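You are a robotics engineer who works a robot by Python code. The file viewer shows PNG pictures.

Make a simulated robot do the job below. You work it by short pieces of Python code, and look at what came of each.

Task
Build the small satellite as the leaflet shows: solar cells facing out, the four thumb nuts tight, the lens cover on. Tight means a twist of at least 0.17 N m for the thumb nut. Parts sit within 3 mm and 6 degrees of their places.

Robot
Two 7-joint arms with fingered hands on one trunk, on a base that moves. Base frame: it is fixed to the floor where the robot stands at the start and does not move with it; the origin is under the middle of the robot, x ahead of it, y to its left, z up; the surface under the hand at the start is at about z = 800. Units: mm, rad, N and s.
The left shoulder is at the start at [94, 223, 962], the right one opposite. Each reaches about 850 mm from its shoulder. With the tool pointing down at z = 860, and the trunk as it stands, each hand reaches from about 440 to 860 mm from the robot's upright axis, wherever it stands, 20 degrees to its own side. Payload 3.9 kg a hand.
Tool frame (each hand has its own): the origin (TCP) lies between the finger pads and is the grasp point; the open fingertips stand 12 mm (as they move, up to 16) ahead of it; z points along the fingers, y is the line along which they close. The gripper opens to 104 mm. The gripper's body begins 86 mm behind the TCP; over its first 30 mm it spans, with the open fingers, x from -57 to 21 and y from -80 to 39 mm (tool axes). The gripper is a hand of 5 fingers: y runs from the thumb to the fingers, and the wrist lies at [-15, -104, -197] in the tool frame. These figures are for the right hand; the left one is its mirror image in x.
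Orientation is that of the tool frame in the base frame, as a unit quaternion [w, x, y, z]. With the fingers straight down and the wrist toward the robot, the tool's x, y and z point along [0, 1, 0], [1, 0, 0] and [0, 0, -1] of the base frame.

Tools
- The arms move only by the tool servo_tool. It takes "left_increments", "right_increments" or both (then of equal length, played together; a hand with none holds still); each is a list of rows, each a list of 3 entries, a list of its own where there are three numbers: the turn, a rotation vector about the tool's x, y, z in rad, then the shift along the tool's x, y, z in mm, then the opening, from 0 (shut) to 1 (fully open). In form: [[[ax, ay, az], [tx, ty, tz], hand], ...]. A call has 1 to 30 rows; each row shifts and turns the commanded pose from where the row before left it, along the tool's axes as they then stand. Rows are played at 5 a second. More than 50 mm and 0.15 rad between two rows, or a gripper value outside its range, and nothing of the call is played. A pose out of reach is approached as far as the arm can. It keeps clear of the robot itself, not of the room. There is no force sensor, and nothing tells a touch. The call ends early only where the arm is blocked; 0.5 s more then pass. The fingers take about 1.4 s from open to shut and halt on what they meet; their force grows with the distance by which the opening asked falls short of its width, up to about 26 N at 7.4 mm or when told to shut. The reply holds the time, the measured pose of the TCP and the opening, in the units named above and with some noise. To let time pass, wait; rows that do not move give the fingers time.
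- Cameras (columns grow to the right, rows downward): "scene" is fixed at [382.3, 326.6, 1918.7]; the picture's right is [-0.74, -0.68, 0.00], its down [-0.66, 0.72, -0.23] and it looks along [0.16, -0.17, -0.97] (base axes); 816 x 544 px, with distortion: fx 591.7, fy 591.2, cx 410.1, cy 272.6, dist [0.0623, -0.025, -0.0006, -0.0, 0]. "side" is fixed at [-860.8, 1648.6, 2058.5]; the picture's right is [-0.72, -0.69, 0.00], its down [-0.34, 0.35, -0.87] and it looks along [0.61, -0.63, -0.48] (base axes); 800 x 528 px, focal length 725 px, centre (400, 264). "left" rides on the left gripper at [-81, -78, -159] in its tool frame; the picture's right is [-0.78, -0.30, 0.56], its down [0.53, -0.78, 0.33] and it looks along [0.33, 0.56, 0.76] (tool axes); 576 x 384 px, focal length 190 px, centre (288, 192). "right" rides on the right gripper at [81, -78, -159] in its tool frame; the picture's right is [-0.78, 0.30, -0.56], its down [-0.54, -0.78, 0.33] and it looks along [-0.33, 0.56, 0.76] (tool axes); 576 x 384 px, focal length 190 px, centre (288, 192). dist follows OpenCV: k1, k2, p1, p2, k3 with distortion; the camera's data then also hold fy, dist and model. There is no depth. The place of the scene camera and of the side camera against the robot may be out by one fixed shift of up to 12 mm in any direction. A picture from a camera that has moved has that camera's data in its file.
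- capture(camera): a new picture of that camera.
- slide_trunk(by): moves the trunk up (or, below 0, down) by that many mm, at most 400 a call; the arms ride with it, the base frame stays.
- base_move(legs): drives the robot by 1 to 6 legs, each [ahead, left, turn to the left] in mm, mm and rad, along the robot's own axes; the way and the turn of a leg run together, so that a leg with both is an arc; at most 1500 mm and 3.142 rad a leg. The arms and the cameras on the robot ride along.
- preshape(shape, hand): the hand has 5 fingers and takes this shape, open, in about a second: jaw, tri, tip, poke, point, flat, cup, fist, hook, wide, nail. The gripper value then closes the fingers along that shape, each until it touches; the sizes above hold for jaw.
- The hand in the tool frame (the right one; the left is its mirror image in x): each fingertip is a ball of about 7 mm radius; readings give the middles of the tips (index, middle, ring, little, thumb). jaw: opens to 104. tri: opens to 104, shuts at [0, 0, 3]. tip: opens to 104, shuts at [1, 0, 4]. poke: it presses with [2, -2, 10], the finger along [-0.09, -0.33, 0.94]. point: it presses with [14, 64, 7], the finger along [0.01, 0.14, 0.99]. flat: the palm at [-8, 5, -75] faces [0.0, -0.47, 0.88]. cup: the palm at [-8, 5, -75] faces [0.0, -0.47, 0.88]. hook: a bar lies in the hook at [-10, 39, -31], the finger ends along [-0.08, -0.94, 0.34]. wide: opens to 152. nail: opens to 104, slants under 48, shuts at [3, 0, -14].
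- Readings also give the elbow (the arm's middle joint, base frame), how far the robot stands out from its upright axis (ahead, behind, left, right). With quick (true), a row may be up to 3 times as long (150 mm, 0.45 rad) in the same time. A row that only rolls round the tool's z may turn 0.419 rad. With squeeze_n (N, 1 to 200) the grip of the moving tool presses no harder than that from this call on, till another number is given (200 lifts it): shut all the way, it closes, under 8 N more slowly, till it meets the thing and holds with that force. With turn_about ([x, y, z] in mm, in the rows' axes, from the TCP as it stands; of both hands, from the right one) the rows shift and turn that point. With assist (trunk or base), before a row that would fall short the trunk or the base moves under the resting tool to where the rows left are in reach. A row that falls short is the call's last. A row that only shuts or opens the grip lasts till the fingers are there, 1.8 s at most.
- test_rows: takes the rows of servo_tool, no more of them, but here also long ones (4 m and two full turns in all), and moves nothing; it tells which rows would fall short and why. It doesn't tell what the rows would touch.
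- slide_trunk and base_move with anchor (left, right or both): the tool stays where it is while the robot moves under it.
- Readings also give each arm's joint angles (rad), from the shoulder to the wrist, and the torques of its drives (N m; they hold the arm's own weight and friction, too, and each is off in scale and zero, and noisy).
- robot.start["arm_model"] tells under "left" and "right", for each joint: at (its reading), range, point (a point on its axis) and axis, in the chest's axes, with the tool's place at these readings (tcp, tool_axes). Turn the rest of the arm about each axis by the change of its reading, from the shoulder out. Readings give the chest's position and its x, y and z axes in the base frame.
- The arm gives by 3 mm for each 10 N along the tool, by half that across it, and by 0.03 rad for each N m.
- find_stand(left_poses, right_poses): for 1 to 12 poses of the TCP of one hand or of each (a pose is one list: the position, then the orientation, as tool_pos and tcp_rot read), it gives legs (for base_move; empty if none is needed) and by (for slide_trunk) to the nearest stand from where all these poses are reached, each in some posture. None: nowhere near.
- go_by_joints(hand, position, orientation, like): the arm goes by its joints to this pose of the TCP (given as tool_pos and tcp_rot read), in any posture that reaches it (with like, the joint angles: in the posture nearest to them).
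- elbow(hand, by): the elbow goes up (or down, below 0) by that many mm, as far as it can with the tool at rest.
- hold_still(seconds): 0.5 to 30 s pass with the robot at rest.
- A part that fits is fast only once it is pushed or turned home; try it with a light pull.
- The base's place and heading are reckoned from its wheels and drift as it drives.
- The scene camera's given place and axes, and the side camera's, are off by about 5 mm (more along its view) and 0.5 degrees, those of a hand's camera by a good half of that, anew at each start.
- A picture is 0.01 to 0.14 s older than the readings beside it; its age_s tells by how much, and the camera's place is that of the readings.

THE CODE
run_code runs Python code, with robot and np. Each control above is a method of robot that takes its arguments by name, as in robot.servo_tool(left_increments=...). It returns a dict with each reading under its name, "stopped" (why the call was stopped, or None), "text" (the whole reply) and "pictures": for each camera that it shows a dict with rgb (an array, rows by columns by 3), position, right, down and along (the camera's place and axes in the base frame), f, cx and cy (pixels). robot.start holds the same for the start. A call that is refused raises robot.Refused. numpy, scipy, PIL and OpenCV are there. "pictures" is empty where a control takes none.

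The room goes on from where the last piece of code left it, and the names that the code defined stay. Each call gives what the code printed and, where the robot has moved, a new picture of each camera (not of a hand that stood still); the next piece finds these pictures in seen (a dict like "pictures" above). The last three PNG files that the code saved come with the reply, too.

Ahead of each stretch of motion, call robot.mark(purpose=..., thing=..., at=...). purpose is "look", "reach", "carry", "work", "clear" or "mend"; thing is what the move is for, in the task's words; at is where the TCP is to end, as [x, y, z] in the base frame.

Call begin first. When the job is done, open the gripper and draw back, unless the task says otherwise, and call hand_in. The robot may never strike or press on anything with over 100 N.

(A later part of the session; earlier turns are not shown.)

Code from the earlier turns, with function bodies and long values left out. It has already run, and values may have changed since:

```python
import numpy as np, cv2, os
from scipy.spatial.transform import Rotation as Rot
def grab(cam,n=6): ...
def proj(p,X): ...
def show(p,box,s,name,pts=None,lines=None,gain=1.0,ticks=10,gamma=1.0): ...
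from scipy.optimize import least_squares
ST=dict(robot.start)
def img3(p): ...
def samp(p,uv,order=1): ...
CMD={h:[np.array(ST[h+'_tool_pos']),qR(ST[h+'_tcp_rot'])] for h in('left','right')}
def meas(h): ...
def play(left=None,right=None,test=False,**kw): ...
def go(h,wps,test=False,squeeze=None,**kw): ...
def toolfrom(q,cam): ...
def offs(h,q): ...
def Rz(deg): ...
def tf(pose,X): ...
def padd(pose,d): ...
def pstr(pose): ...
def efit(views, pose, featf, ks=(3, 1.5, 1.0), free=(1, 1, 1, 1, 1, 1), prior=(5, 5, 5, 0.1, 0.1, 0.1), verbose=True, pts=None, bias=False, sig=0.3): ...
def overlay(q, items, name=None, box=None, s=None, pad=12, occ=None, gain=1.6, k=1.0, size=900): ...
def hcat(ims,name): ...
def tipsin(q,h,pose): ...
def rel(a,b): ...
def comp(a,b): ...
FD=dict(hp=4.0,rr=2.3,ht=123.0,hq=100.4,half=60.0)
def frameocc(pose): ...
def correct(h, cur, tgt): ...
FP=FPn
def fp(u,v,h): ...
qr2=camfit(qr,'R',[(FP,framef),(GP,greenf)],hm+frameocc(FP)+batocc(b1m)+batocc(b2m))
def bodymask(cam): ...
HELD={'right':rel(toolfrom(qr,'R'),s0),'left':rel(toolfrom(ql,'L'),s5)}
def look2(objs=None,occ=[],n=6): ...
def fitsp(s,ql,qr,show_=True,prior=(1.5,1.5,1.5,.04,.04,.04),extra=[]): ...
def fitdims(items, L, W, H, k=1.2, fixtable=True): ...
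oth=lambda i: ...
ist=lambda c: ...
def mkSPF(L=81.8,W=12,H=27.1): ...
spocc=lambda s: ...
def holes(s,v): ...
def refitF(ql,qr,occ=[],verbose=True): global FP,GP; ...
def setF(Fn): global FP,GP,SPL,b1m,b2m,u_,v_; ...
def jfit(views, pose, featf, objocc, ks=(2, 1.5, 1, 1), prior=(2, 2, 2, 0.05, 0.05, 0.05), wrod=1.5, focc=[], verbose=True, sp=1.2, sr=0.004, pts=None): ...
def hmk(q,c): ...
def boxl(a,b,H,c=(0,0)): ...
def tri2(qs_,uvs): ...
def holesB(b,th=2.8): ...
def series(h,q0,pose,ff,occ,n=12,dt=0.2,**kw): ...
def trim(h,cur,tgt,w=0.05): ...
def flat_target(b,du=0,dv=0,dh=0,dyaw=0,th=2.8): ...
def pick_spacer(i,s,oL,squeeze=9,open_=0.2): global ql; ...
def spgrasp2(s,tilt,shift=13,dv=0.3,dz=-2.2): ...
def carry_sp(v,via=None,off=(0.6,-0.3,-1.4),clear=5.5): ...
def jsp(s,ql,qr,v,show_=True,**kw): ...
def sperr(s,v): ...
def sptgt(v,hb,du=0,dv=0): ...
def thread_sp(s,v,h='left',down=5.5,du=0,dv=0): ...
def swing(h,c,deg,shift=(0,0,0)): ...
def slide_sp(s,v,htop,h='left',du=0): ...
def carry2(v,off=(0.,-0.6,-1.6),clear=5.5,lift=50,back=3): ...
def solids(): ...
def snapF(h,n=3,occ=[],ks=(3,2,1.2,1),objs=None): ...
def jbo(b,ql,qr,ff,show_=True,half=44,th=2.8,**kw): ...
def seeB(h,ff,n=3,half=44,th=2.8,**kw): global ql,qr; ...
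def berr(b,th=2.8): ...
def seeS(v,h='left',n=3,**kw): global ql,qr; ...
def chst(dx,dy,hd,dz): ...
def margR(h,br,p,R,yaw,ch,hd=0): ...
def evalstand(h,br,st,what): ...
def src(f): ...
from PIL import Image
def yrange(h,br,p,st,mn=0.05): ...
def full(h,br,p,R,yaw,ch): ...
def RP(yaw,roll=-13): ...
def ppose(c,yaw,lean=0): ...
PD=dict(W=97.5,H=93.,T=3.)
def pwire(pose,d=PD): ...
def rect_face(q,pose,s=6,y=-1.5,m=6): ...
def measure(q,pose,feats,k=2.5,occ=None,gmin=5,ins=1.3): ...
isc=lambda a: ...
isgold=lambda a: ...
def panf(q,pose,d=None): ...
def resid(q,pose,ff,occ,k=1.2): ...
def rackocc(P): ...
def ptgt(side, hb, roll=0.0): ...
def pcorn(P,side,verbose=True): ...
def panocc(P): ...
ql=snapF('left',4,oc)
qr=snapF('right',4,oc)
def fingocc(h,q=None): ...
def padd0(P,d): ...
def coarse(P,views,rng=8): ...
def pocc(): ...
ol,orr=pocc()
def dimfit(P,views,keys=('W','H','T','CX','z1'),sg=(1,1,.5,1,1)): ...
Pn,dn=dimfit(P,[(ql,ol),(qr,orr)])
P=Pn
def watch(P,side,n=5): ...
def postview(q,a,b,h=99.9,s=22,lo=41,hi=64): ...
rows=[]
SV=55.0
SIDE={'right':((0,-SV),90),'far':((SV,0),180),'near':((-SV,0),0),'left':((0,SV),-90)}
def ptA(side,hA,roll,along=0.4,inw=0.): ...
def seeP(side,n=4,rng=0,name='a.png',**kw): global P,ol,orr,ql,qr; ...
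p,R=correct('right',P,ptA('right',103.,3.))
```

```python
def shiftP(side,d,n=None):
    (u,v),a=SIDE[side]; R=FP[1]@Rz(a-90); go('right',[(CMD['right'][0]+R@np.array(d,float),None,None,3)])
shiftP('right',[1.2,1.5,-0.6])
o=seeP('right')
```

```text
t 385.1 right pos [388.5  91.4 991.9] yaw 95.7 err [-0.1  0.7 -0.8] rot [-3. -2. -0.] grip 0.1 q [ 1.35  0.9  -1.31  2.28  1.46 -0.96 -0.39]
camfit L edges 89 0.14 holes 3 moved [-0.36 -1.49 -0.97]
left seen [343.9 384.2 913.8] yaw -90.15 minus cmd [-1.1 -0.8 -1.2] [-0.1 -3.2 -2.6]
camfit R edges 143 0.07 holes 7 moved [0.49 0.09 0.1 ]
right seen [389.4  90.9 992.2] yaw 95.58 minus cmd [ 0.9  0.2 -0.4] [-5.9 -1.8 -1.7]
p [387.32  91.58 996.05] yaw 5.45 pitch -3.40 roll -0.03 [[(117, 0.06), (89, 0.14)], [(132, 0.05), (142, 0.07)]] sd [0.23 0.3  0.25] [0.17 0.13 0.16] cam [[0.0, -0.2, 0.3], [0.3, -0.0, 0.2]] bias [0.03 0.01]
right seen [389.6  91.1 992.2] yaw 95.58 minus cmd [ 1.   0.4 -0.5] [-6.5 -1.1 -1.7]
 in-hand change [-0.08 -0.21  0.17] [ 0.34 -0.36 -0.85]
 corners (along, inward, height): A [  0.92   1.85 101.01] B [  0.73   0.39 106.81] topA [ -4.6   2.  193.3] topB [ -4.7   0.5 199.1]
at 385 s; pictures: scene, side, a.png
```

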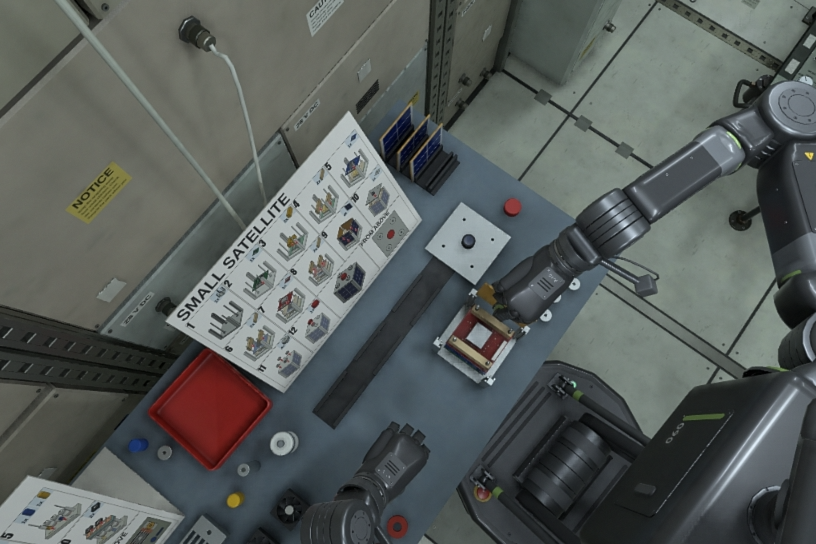

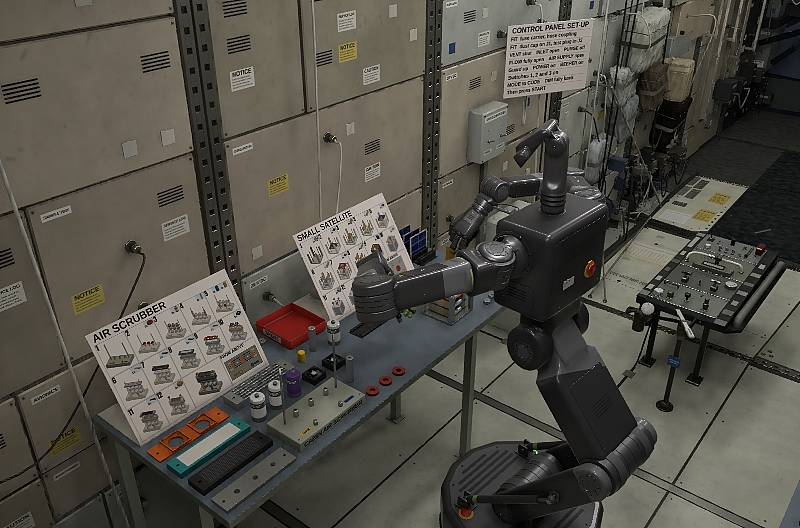

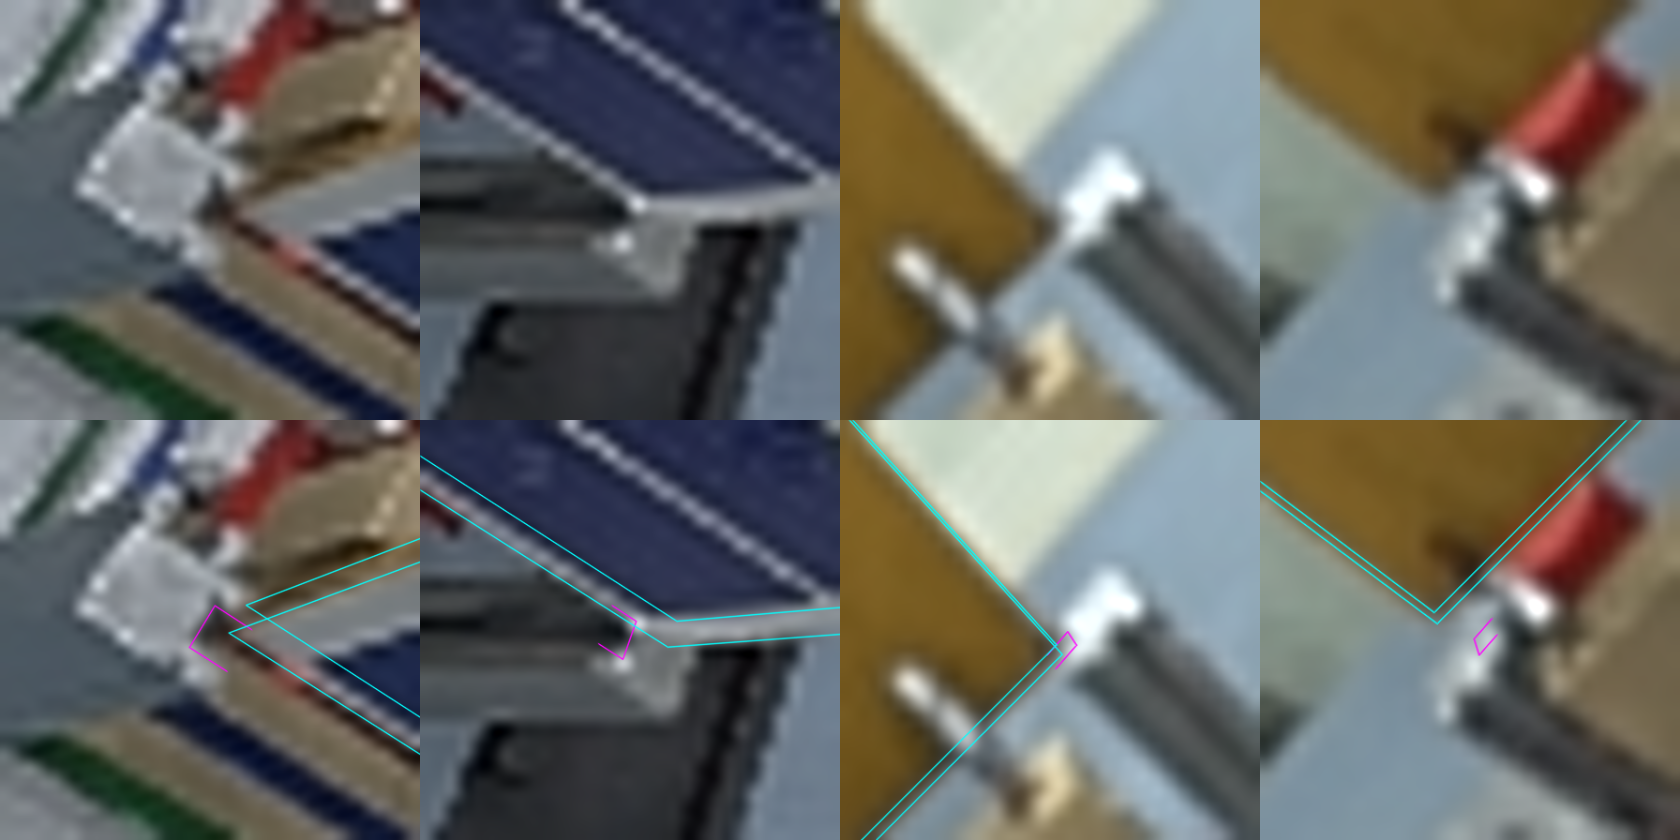

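```python
shiftP('right',[-0.3,-1.35,0.1])
o=seeP('right')
```

```text
t 385.7 right pos [390.2  89.2 993.6] yaw 95.5 err [ 1.8 -0.1  0.8] rot [-3. -1. -2.] grip 0.1 q [ 1.35  0.9  -1.31  2.28  1.46 -0.96 -0.4 ]
camfit L edges 91 0.16 holes 3 moved [-0.35 -1.79 -1.14]
left seen [343.8 384.  913.7] yaw -90.13 minus cmd [-1.2 -1.  -1.3] [-0.  -2.5 -2.3]
camfit R edges 143 0.09 holes 7 moved [0.12 0.22 0.62]
right seen [389.3  89.2 993.3] yaw 95.54 minus cmd [ 0.9 -0.1  0.5] [-4.6 -3.6 -2.6]
p [387.45  90.19 996.73] yaw 5.40 pitch -3.36 roll -0.13 [[(115, 0.08), (90, 0.16)], [(131, 0.06), (141, 0.09)]] sd [0.23 0.3  0.26] [0.17 0.13 0.17] cam [[0.1, -0.1, 0.1], [0.3, -0.0, 0.2]] bias [ 0.03 -0.01]
right seen [389.4  89.3 993.3] yaw 95.54 minus cmd [1.  0.  0.5] [-5.3 -2.8 -2.6]
 in-hand change [ 0.26  0.3  -0.4 ] [-0.16  0.14 -0.01]
 corners (along, inward, height): A [  0.83   0.34 101.72] B [  0.65  -1.23 107.46] topA [ -4.6   0.6 194. ] topB [ -4.8  -0.9 199.8]
at 386 s; pictures: scene, side, a.png
```

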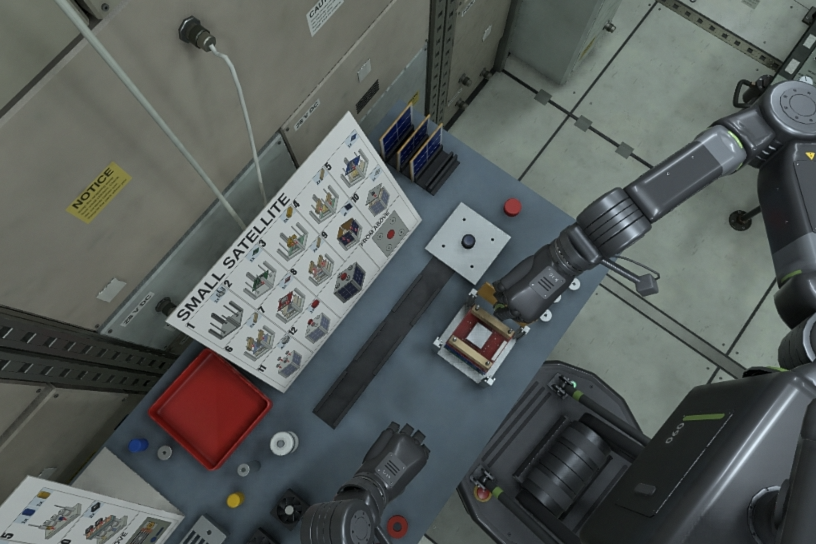

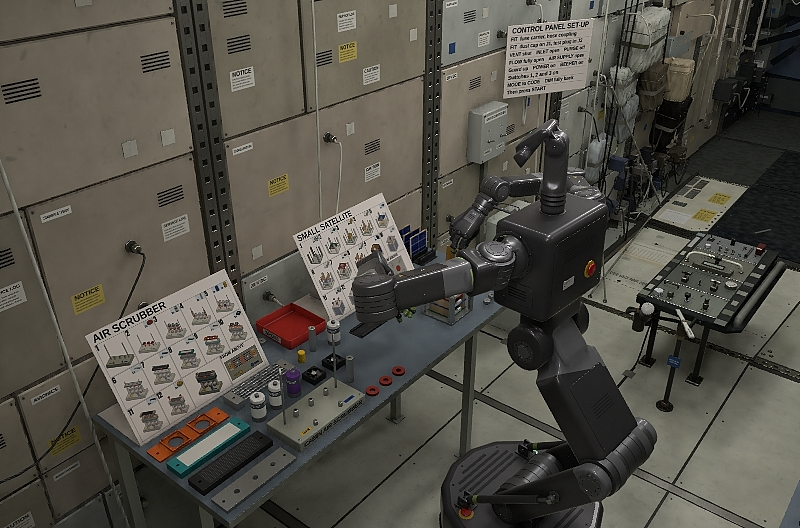

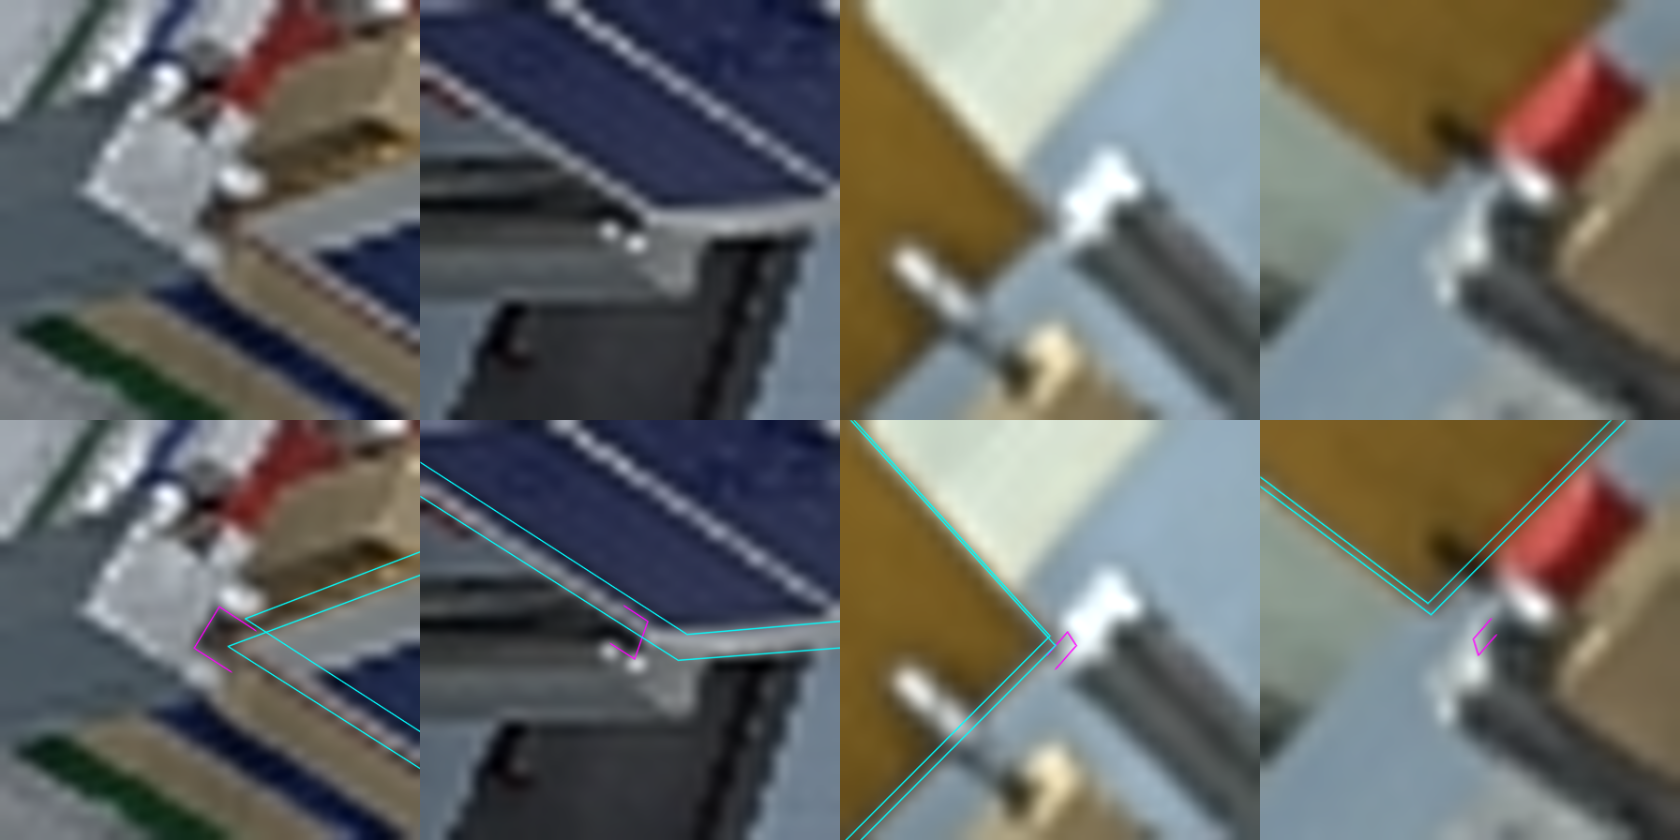

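```python
shiftP('right',[-0.3,-0.3,-3.8])
o=seeP('right')
```

```text
t 386.4 right pos [389.2  88.9 989.2] yaw 95.5 err [ 1.  -0.1  0.2] rot [-3. -1. -2.] grip 0.1 q [ 1.35  0.9  -1.32  2.28  1.45 -0.95 -0.4 ]
camfit L edges 90 0.12 holes 3 moved [ 0.09 -1.78 -1.2 ]
left seen [344.1 383.9 913.6] yaw -90.17 minus cmd [-0.9 -1.1 -1.4] [ 0.1 -2.1 -2.9]
camfit R edges 142 0.06 holes 7 moved [0.44 0.1  0.26]
right seen [389.4  89.  989.9] yaw 95.55 minus cmd [1.2 0.  0.9] [-4.7 -1.9 -2.2]
p [387.44  89.89 993.43] yaw 5.40 pitch -3.31 roll -0.09 [[(119, 0.05), (90, 0.12)], [(132, 0.05), (142, 0.06)]] sd [0.22 0.29 0.24] [0.17 0.12 0.17] cam [[0.0, -0.1, 0.3], [0.3, -0.0, 0.2]] bias [ 0.01 -0.  ]
right seen [389.5  89.2 989.8] yaw 95.55 minus cmd [1.4 0.2 0.8] [-5.5 -1.1 -2.2]
 in-hand change [-0.09 -0.11  0.16] [ 0.03 -0.05 -0.01]
 corners (along, inward, height): A [ 0.71  0.09 98.46] B [  0.53  -1.46 104.11] topA [ -4.6   0.3 190.8] topB [ -4.8  -1.2 196.4]
at 386 s; pictures: scene, right, side, a.png
```

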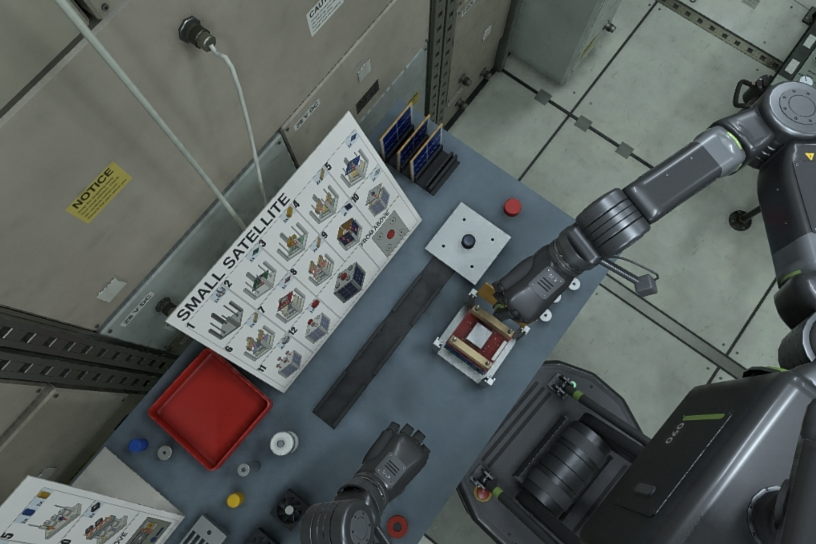

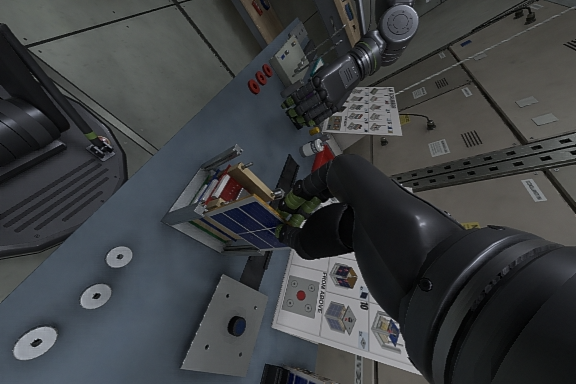

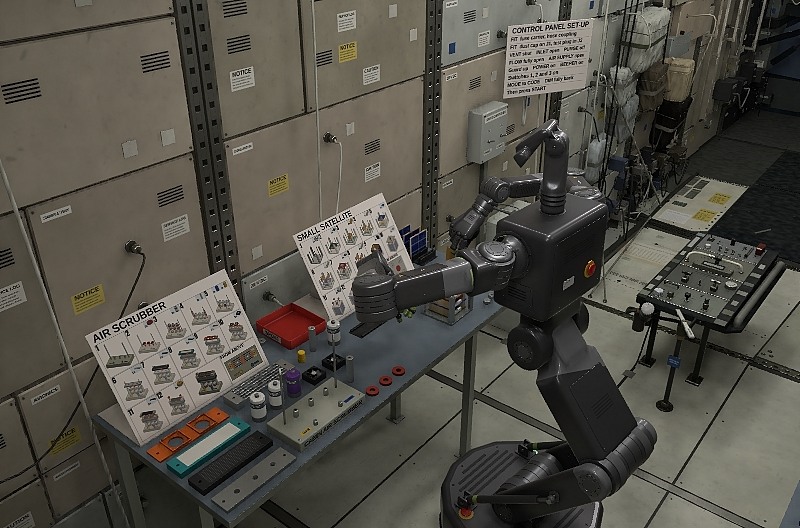

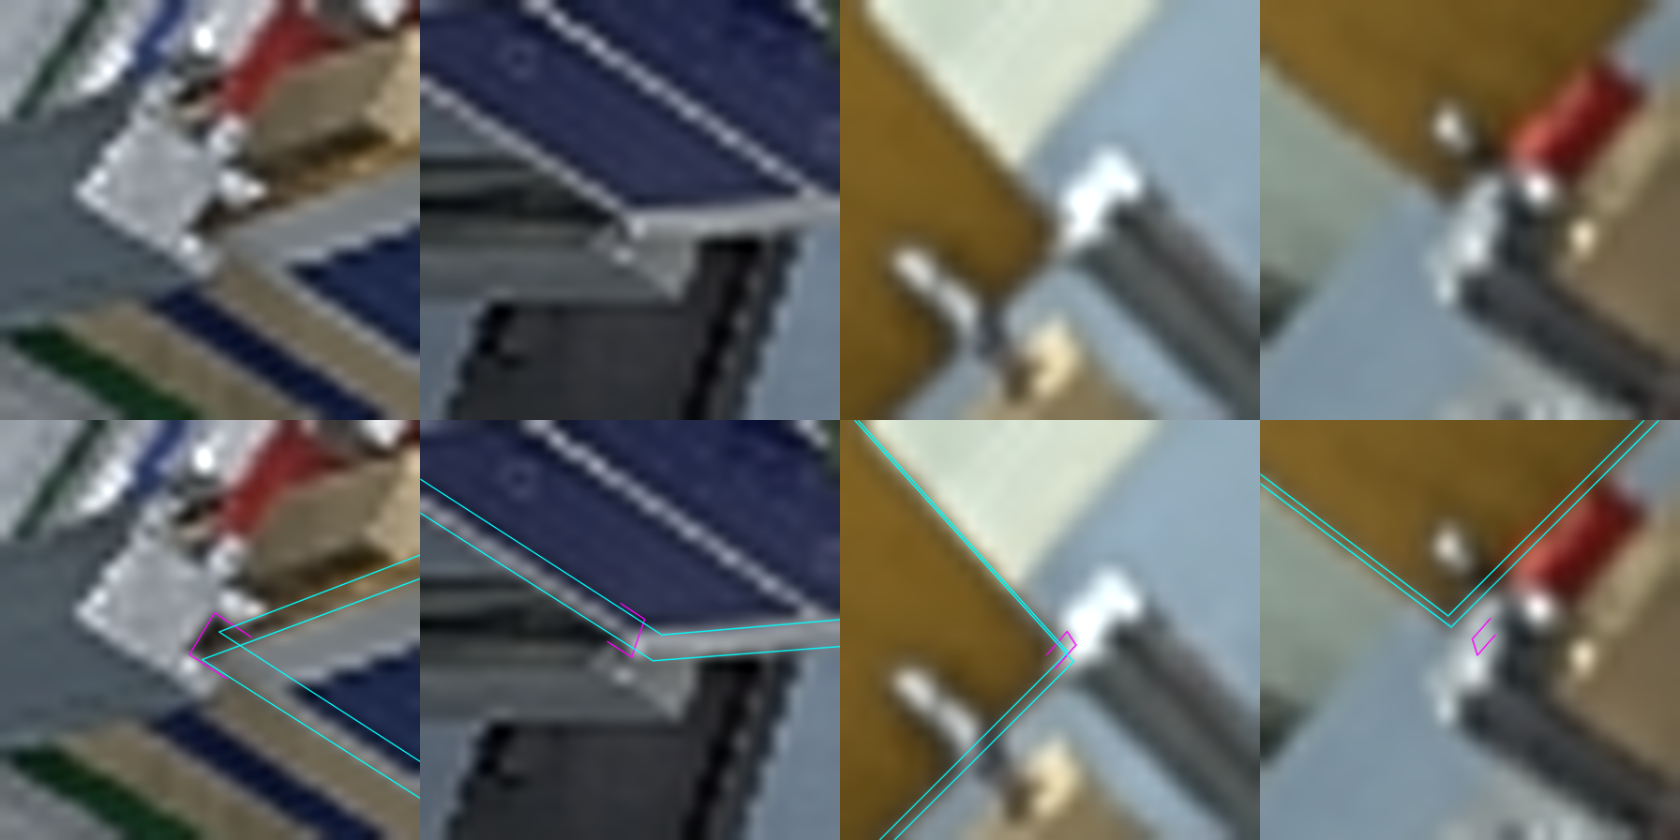

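```python
def swingP(side,o,tB=0.,d=(0,0,0),k=1.):
    (u,v),a=SIDE[side]; R=FP[1]@Rz(a-90); cA=tf(P,np.array([[-49,0,-PD['H']]]))[0]
    p,Rn=swing('right',cA,k*np.degrees((tB-o[1][1]-d[1])/98),R@np.array(d,float)); go('right',[(p,Rn,None,3)],w=0.04)
swingP('right',o,0.,(-0.6,-0.05,-2.3))
o=seeP('right')
```

```text
t 387.1 right pos [388.   89.1 986.8] yaw 96.2 err [ 0.5 -0.5  0.1] rot [-2.  0. -6.] grip 0.1 q [ 1.34  0.91 -1.32  2.28  1.46 -0.94 -0.42]
camfit L edges 83 0.16 holes 3 moved [-0.14 -1.49 -1.22]
left seen [344.2 384.2 913.6] yaw -90.18 minus cmd [-0.8 -0.8 -1.4] [-0.3 -4.1 -3.1]
camfit R edges 137 0.07 holes 7 moved [ 0.16 -0.28  0.21]
right seen [388.4  88.9 987.1] yaw 96.28 minus cmd [ 0.9 -0.6  0.4] [-2.7  0.6 -4.8]
p [386.48  89.7  990.74] yaw 6.09 pitch -3.25 roll 0.06 [[(115, 0.06), (83, 0.15)], [(128, 0.05), (138, 0.07)]] sd [0.22 0.3  0.24] [0.17 0.13 0.17] cam [[0.1, -0.2, 0.4], [0.4, 0.0, 0.1]] bias [0.02 0.  ]
right seen [388.6  89.  987.1] yaw 96.28 minus cmd [ 1.1 -0.5  0.4] [-3.3  1.6 -4.8]
 in-hand change [-0.03 -0.03  0.01] [ 0.   -0.09 -0.04]
 corners (along, inward, height): A [-0.38 -0.27 95.82] B [ -0.54  -0.65 101.37] topA [ -5.6  -0.3 188.1] topB [ -5.8  -0.7 193.7]
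at 387 s; pictures: scene, side, a.png
```

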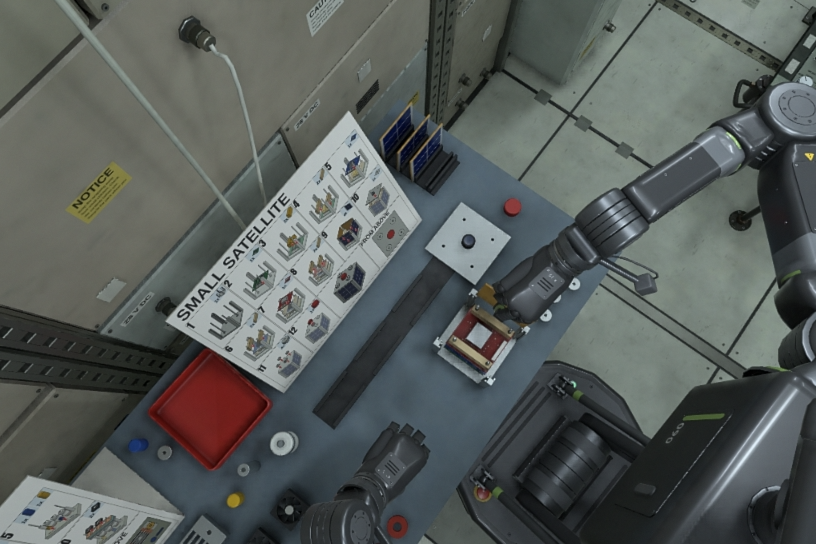

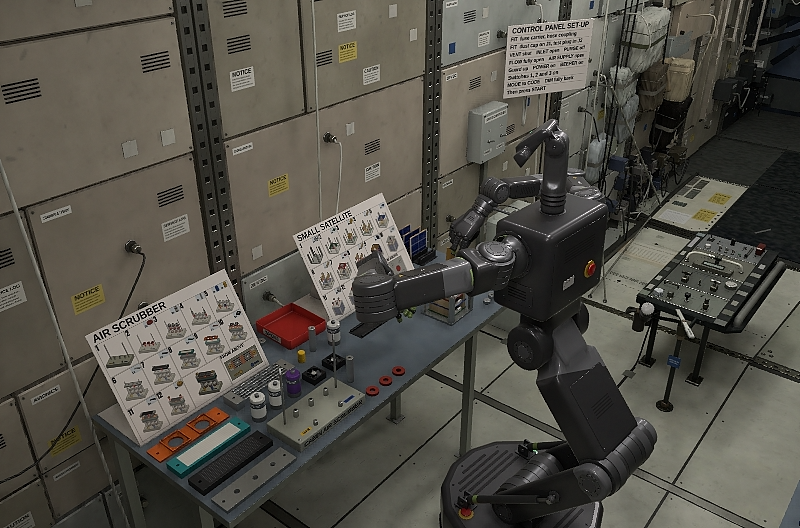

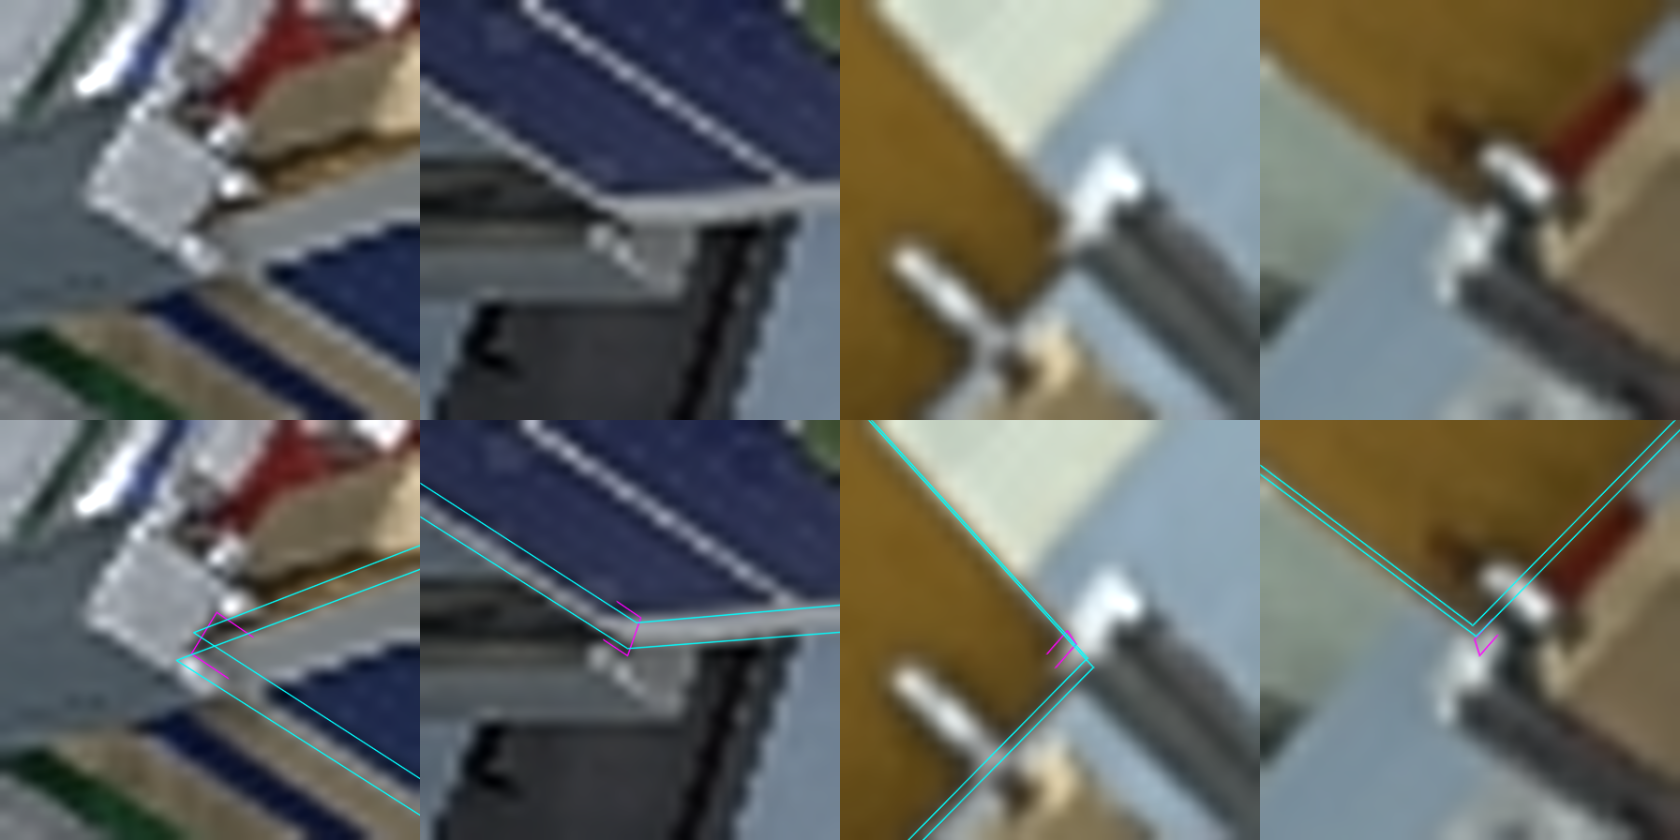

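```python
def pathP(side,ds,v=2.5):
    (u,v_),a=SIDE[side]; R=FP[1]@Rz(a-90); p0=CMD['right'][0]; go('right',[(p0+R@np.array(d,float),None,None,v) for d in ds],blend=0.3)
pathP('right',[[0.3,0.55,-0.3],[0.5,0.55,-3.8]],1.5)
o=seeP('right')
```

```text
t 388.2 right pos [389.7  90.1 983.4] yaw 96.2 err [ 1.8 -0.1  0.5] rot [-2.  0. -6.] grip 0.1 q [ 1.33  0.9  -1.32  2.28  1.45 -0.94 -0.42]
camfit L edges 86 0.14 holes 3 moved [ 0.02 -1.52 -1.15]
left seen [344.2 384.1 913.7] yaw -90.20 minus cmd [-0.8 -0.9 -1.3] [ 0.1 -3.1 -3.4]
camfit R edges 138 0.07 holes 7 moved [-0.04  0.03 -0.09]
right seen [388.7  89.9 983.7] yaw 96.30 minus cmd [ 0.8 -0.2  0.8] [-2.8  1.1 -4.4]
p [386.84  90.65 987.35] yaw 6.06 pitch -3.16 roll -0.09 [[(87, 0.07), (85, 0.14)], [(129, 0.06), (139, 0.07)]] sd [0.22 0.3  0.27] [0.18 0.13 0.17] cam [[0.0, -0.0, 0.1], [0.3, 0.0, 0.2]] bias [ 0.02 -0.02]
right seen [388.9  90.1 983.6] yaw 96.30 minus cmd [ 0.9 -0.1  0.7] [-3.5  1.8 -4.4]
 in-hand change [ 0.09 -0.08  0.11] [-0.14  0.07 -0.05]
 corners (along, inward, height): A [-0.05  0.42 92.49] B [-0.2  -0.02 97.9 ] topA [ -5.2   0.6 184.8] topB [ -5.3   0.2 190.2]
at 388 s; pictures: scene, right, side, a.png
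```

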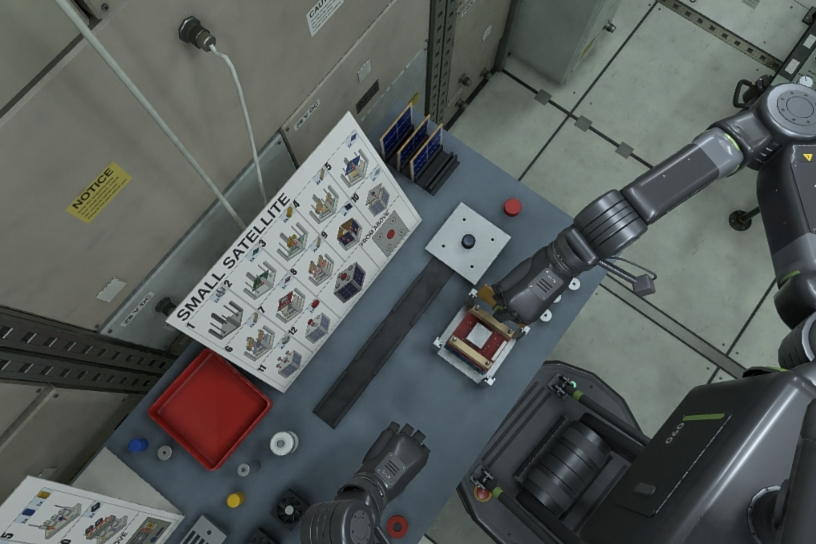

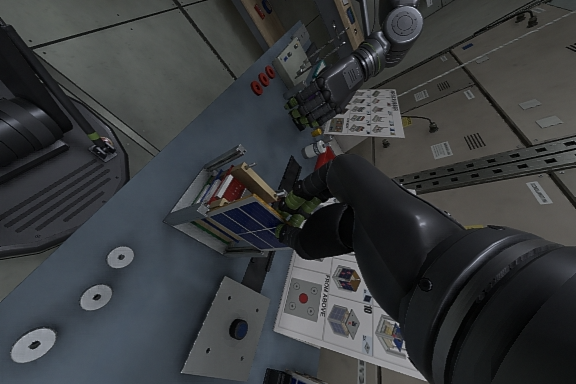

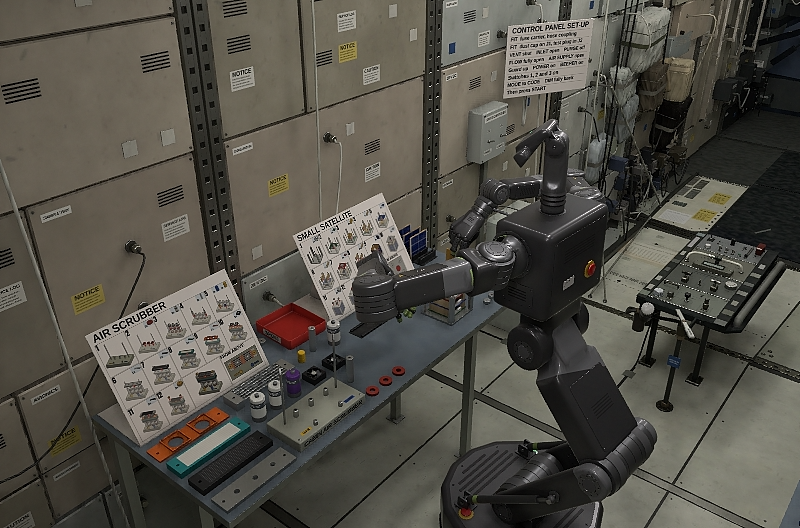

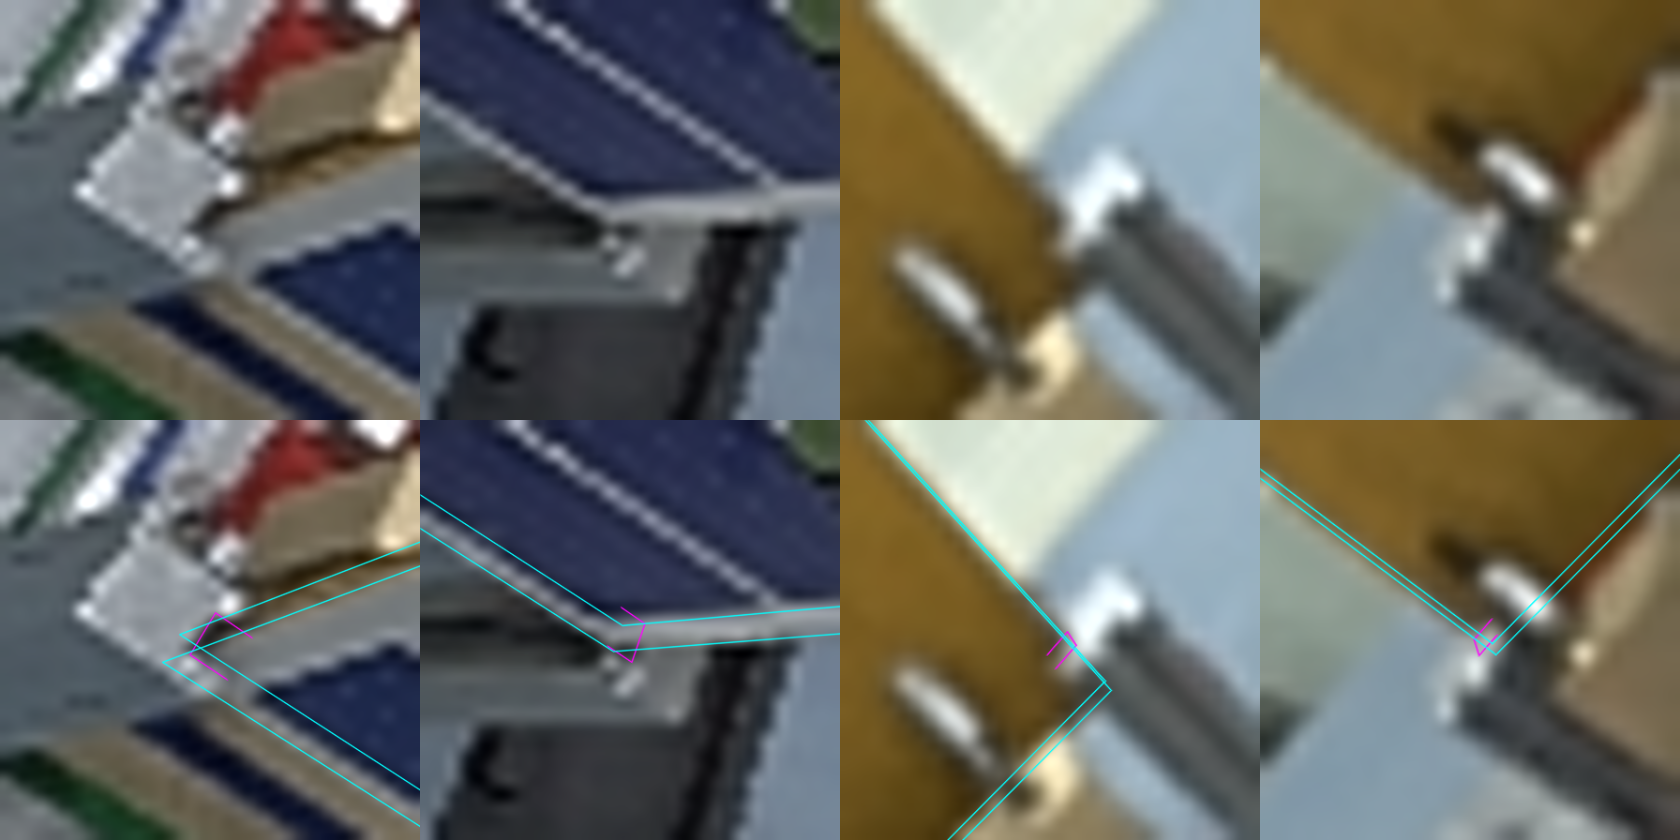

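```python
qr['st']=dict(ST); tp=tipsin(qr,'right',P); print(tp[[0,1,4]])
def slideP(side,hb,v=14):
    p1,R1=correct('right',P,ptgt(side,84.,0)); p2,R2=correct('right',P,ptgt(side,hb,0))
    robot.mark(purpose='carry',thing='solar panel',at=[float(x) for x in p2])
    go('right',[(p1,R1,None,5),(p2,R2,None,v)],blend=3,w=0.03)
dep=-tp[0,2]; hb=106.+dep-PD['H']; print(dep,hb)
slideP('right',hb)
o=seeP('right',name='b.png'); qr['st']=dict(ST); print(tipsin(qr,'right',FP)[[0,1,4]])
hcat([overlay(q,[(P,panf(q,P))],None,k=0,size=700,pad=25) for q in(ql,qr)],'a.png')
```

```text
[[-5.1  5.8 -9.8]
 [12.8  5.1 -5.5]
 [ 3.1 -7.8 -7.5]]
9.8 23.31847249474947
t 390.4 right pos [392.7  89.3 912. ] yaw 96.6 err [-0.2 -1.   0.9] rot [-0. -1. -0.] grip 0.1 q [ 1.2   0.88 -1.42  2.18  1.39 -0.84 -0.52]
camfit L edges 81 0.14 holes 3 moved [-0.25 -1.76 -1.26]
left seen [343.8 384.  913.6] yaw -90.14 minus cmd [-1.2 -1.  -1.4] [-0.2 -2.8 -2.4]
camfit R edges 120 0.07 holes 7 moved [ 0.71 -0.14  0.71]
right seen [393.6  90.2 912.7] yaw 96.54 minus cmd [ 0.7 -0.2  1.7] [-0.9  2.1 -1. ]
p [392.36  91.27 915.46] yaw 5.95 pitch -0.31 roll 0.02 [[(29, 0.14), (83, 0.17)], [(94, 0.07), (120, 0.07)]] sd [0.18 0.24 0.28] [0.21 0.18 0.19] cam [[-0.2, 0.0, -0.3], [0.0, 0.0, 0.0]] bias [-0.04 -0.03]
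right seen [393.6  90.2 912.7] yaw 96.54 minus cmd [ 0.7 -0.1  1.6] [-1.1  2.2 -1.1]
 in-hand change [ 0.61  0.42 -1.08] [-0.13 -0.32 -0.55]
 corners (along, inward, height): A [ 0.82  0.74 22.9 ] B [ 0.81  0.11 23.43] topA [  0.3   0.7 115.4] topB [  0.3   0.1 115.9]
[[ -5.4 -49.2 106.9]
 [ 12.5 -49.8 111.3]
 [  2.9 -62.8 109.2]]
at 390 s; pictures: scene, right, side, b.png, a.png
```

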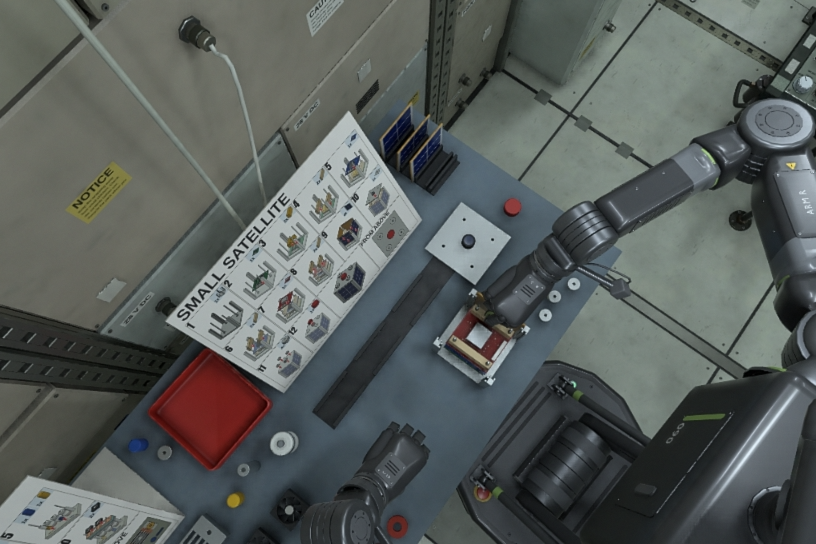

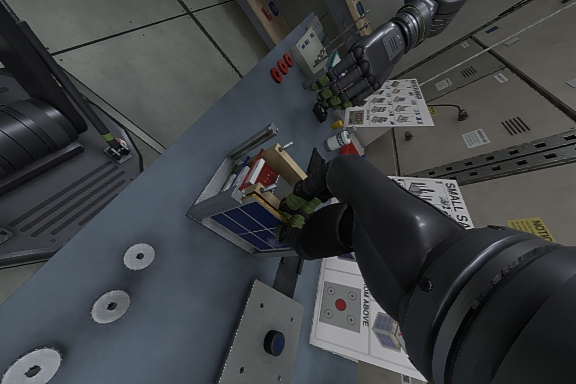

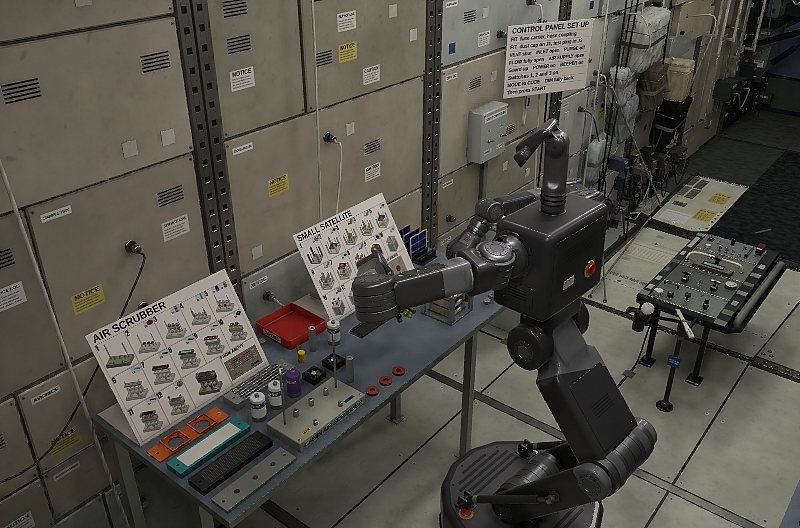

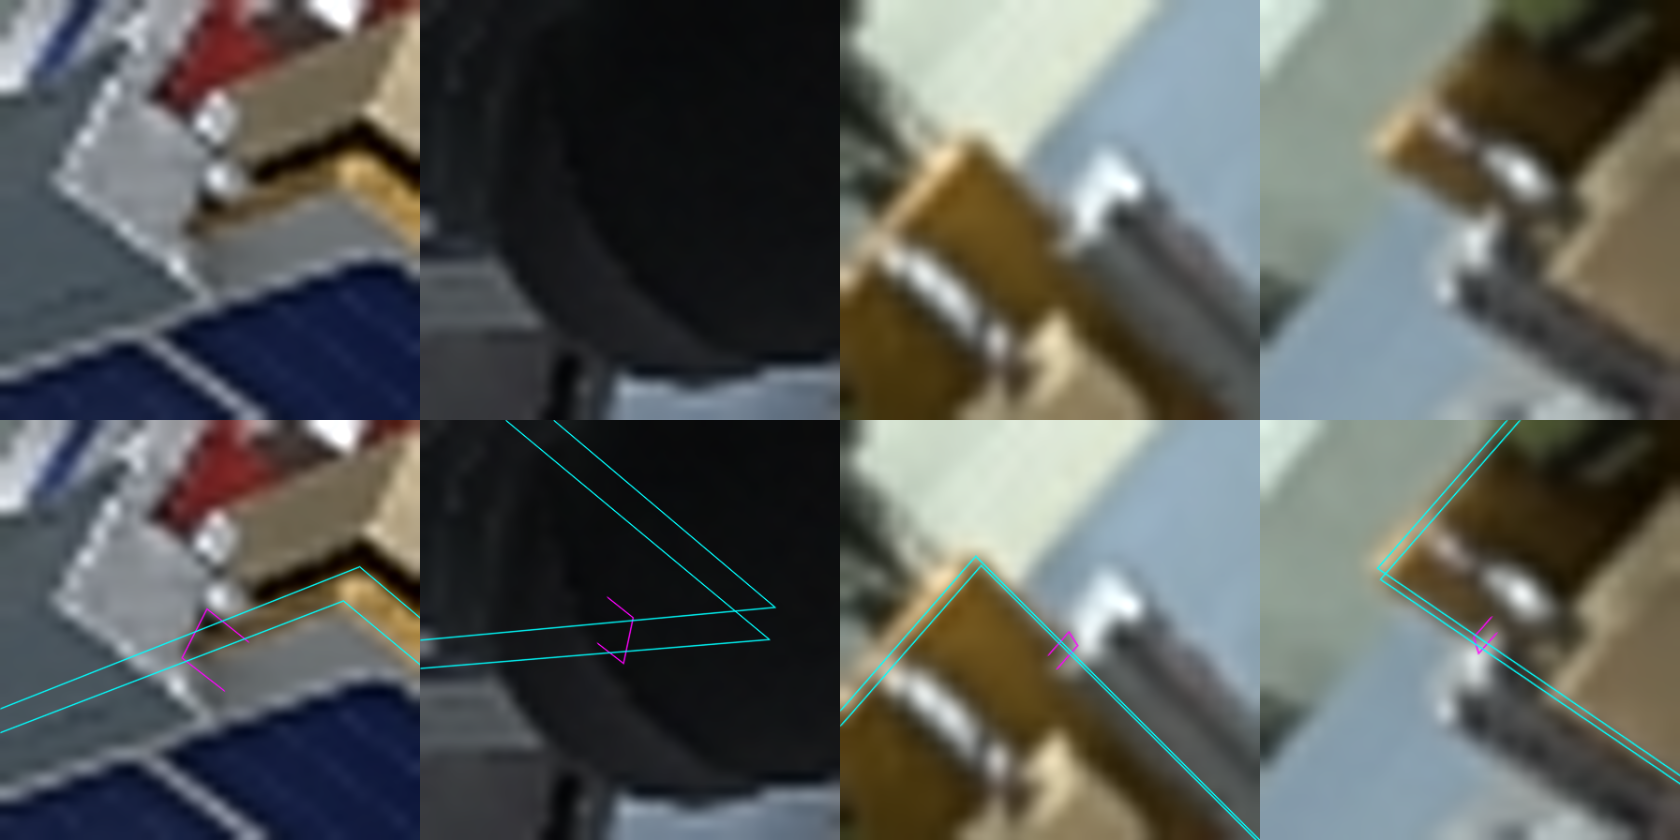

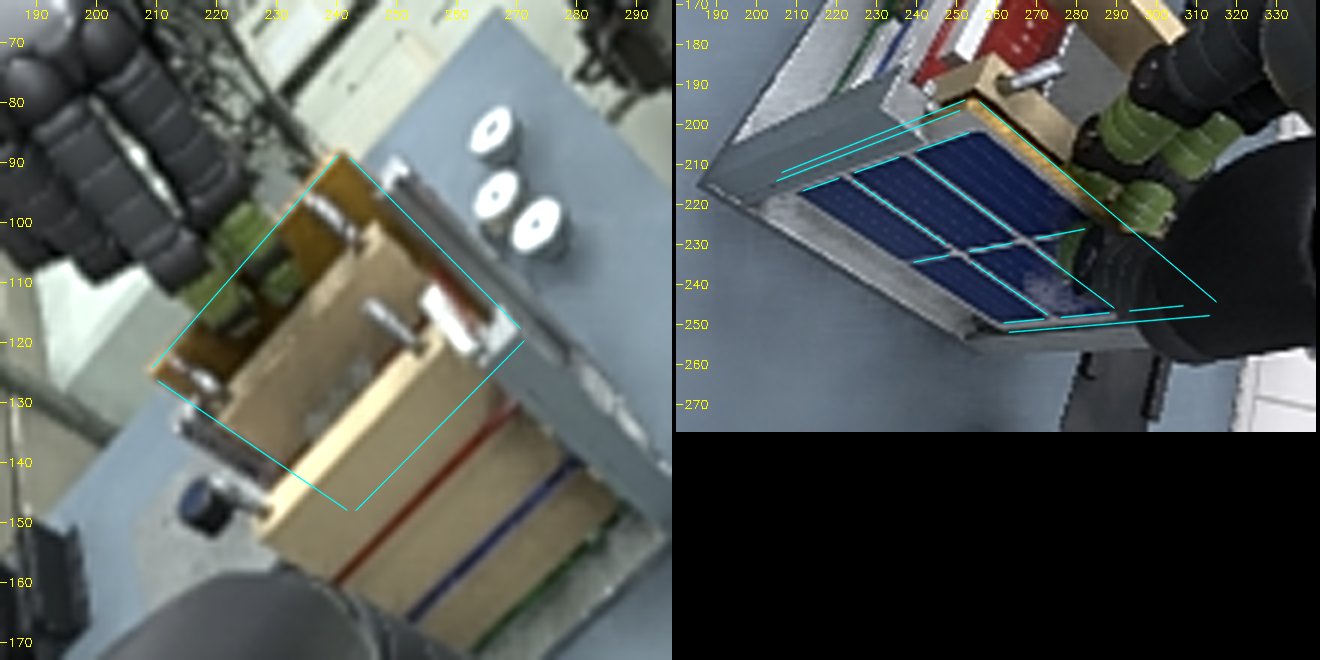

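```python
p0,R0=CMD['right']
robot.mark(purpose='clear',thing='solar panel',at=[float(x) for x in p0+[0,0,-4]])
play(right=[(p0+[0,-0.5,-2.5],R0,0.),(p0+[0,-1,-4],R0,0.),(p0+[0,-1.3,-4],R0,0.07),(p0+[0,-1.3,-4],R0,0.07)])
qr=snapF('right',4); ql=snapF('left',4)
Pf=ptgt('right',6.,0)
hcat([overlay(q,[(Pf,panf(q,Pf))],None,k=0,size=700,pad=25) for q in(ql,qr)],'a.png')
Pf=efit([(qr,hmk(qr,'R')+frameocc(FP))],Pf,panf,ks=(2,1.5,1),prior=(1,.5,3,.01,.01,.01)); pcorn(Pf,'right');
```

```text
t 391.9 right pos [393.8  89.1 906.6] yaw 96.6 err [ 0.9  0.1 -0.5] rot [-0. -1. -0.] grip 5.0 q [ 1.19  0.88 -1.42  2.17  1.38 -0.83 -0.54]
camfit R edges 118 0.08 holes 7 moved [0.36 0.02 0.15]
right seen [394.   88.3 907.9] yaw 96.57 minus cmd [ 1.1 -0.8  0.8] [ 0.5  1.7 -0.4]
camfit L edges 78 0.16 holes 3 moved [-0.64 -1.37 -1.2 ]
left seen [343.8 384.2 913.8] yaw -90.14 minus cmd [-1.2 -0.8 -1.2] [-0.3 -4.1 -2.4]
p [391.79  90.21 899.59] yaw 6.09 pitch -0.13 roll 0.29 n,med [(101, 0.05)] sd [0.26 0.35 0.6 ] [0.18 0.19 0.15] 
 corners (along, inward, height): A [-0.15  0.05  7.18] B [-0.16 -0.34  7.4 ] topA [-0.4 -0.4 99.7] topB [-0.4 -0.8 99.9]
at 392 s; pictures: scene, right, side, a.png
```

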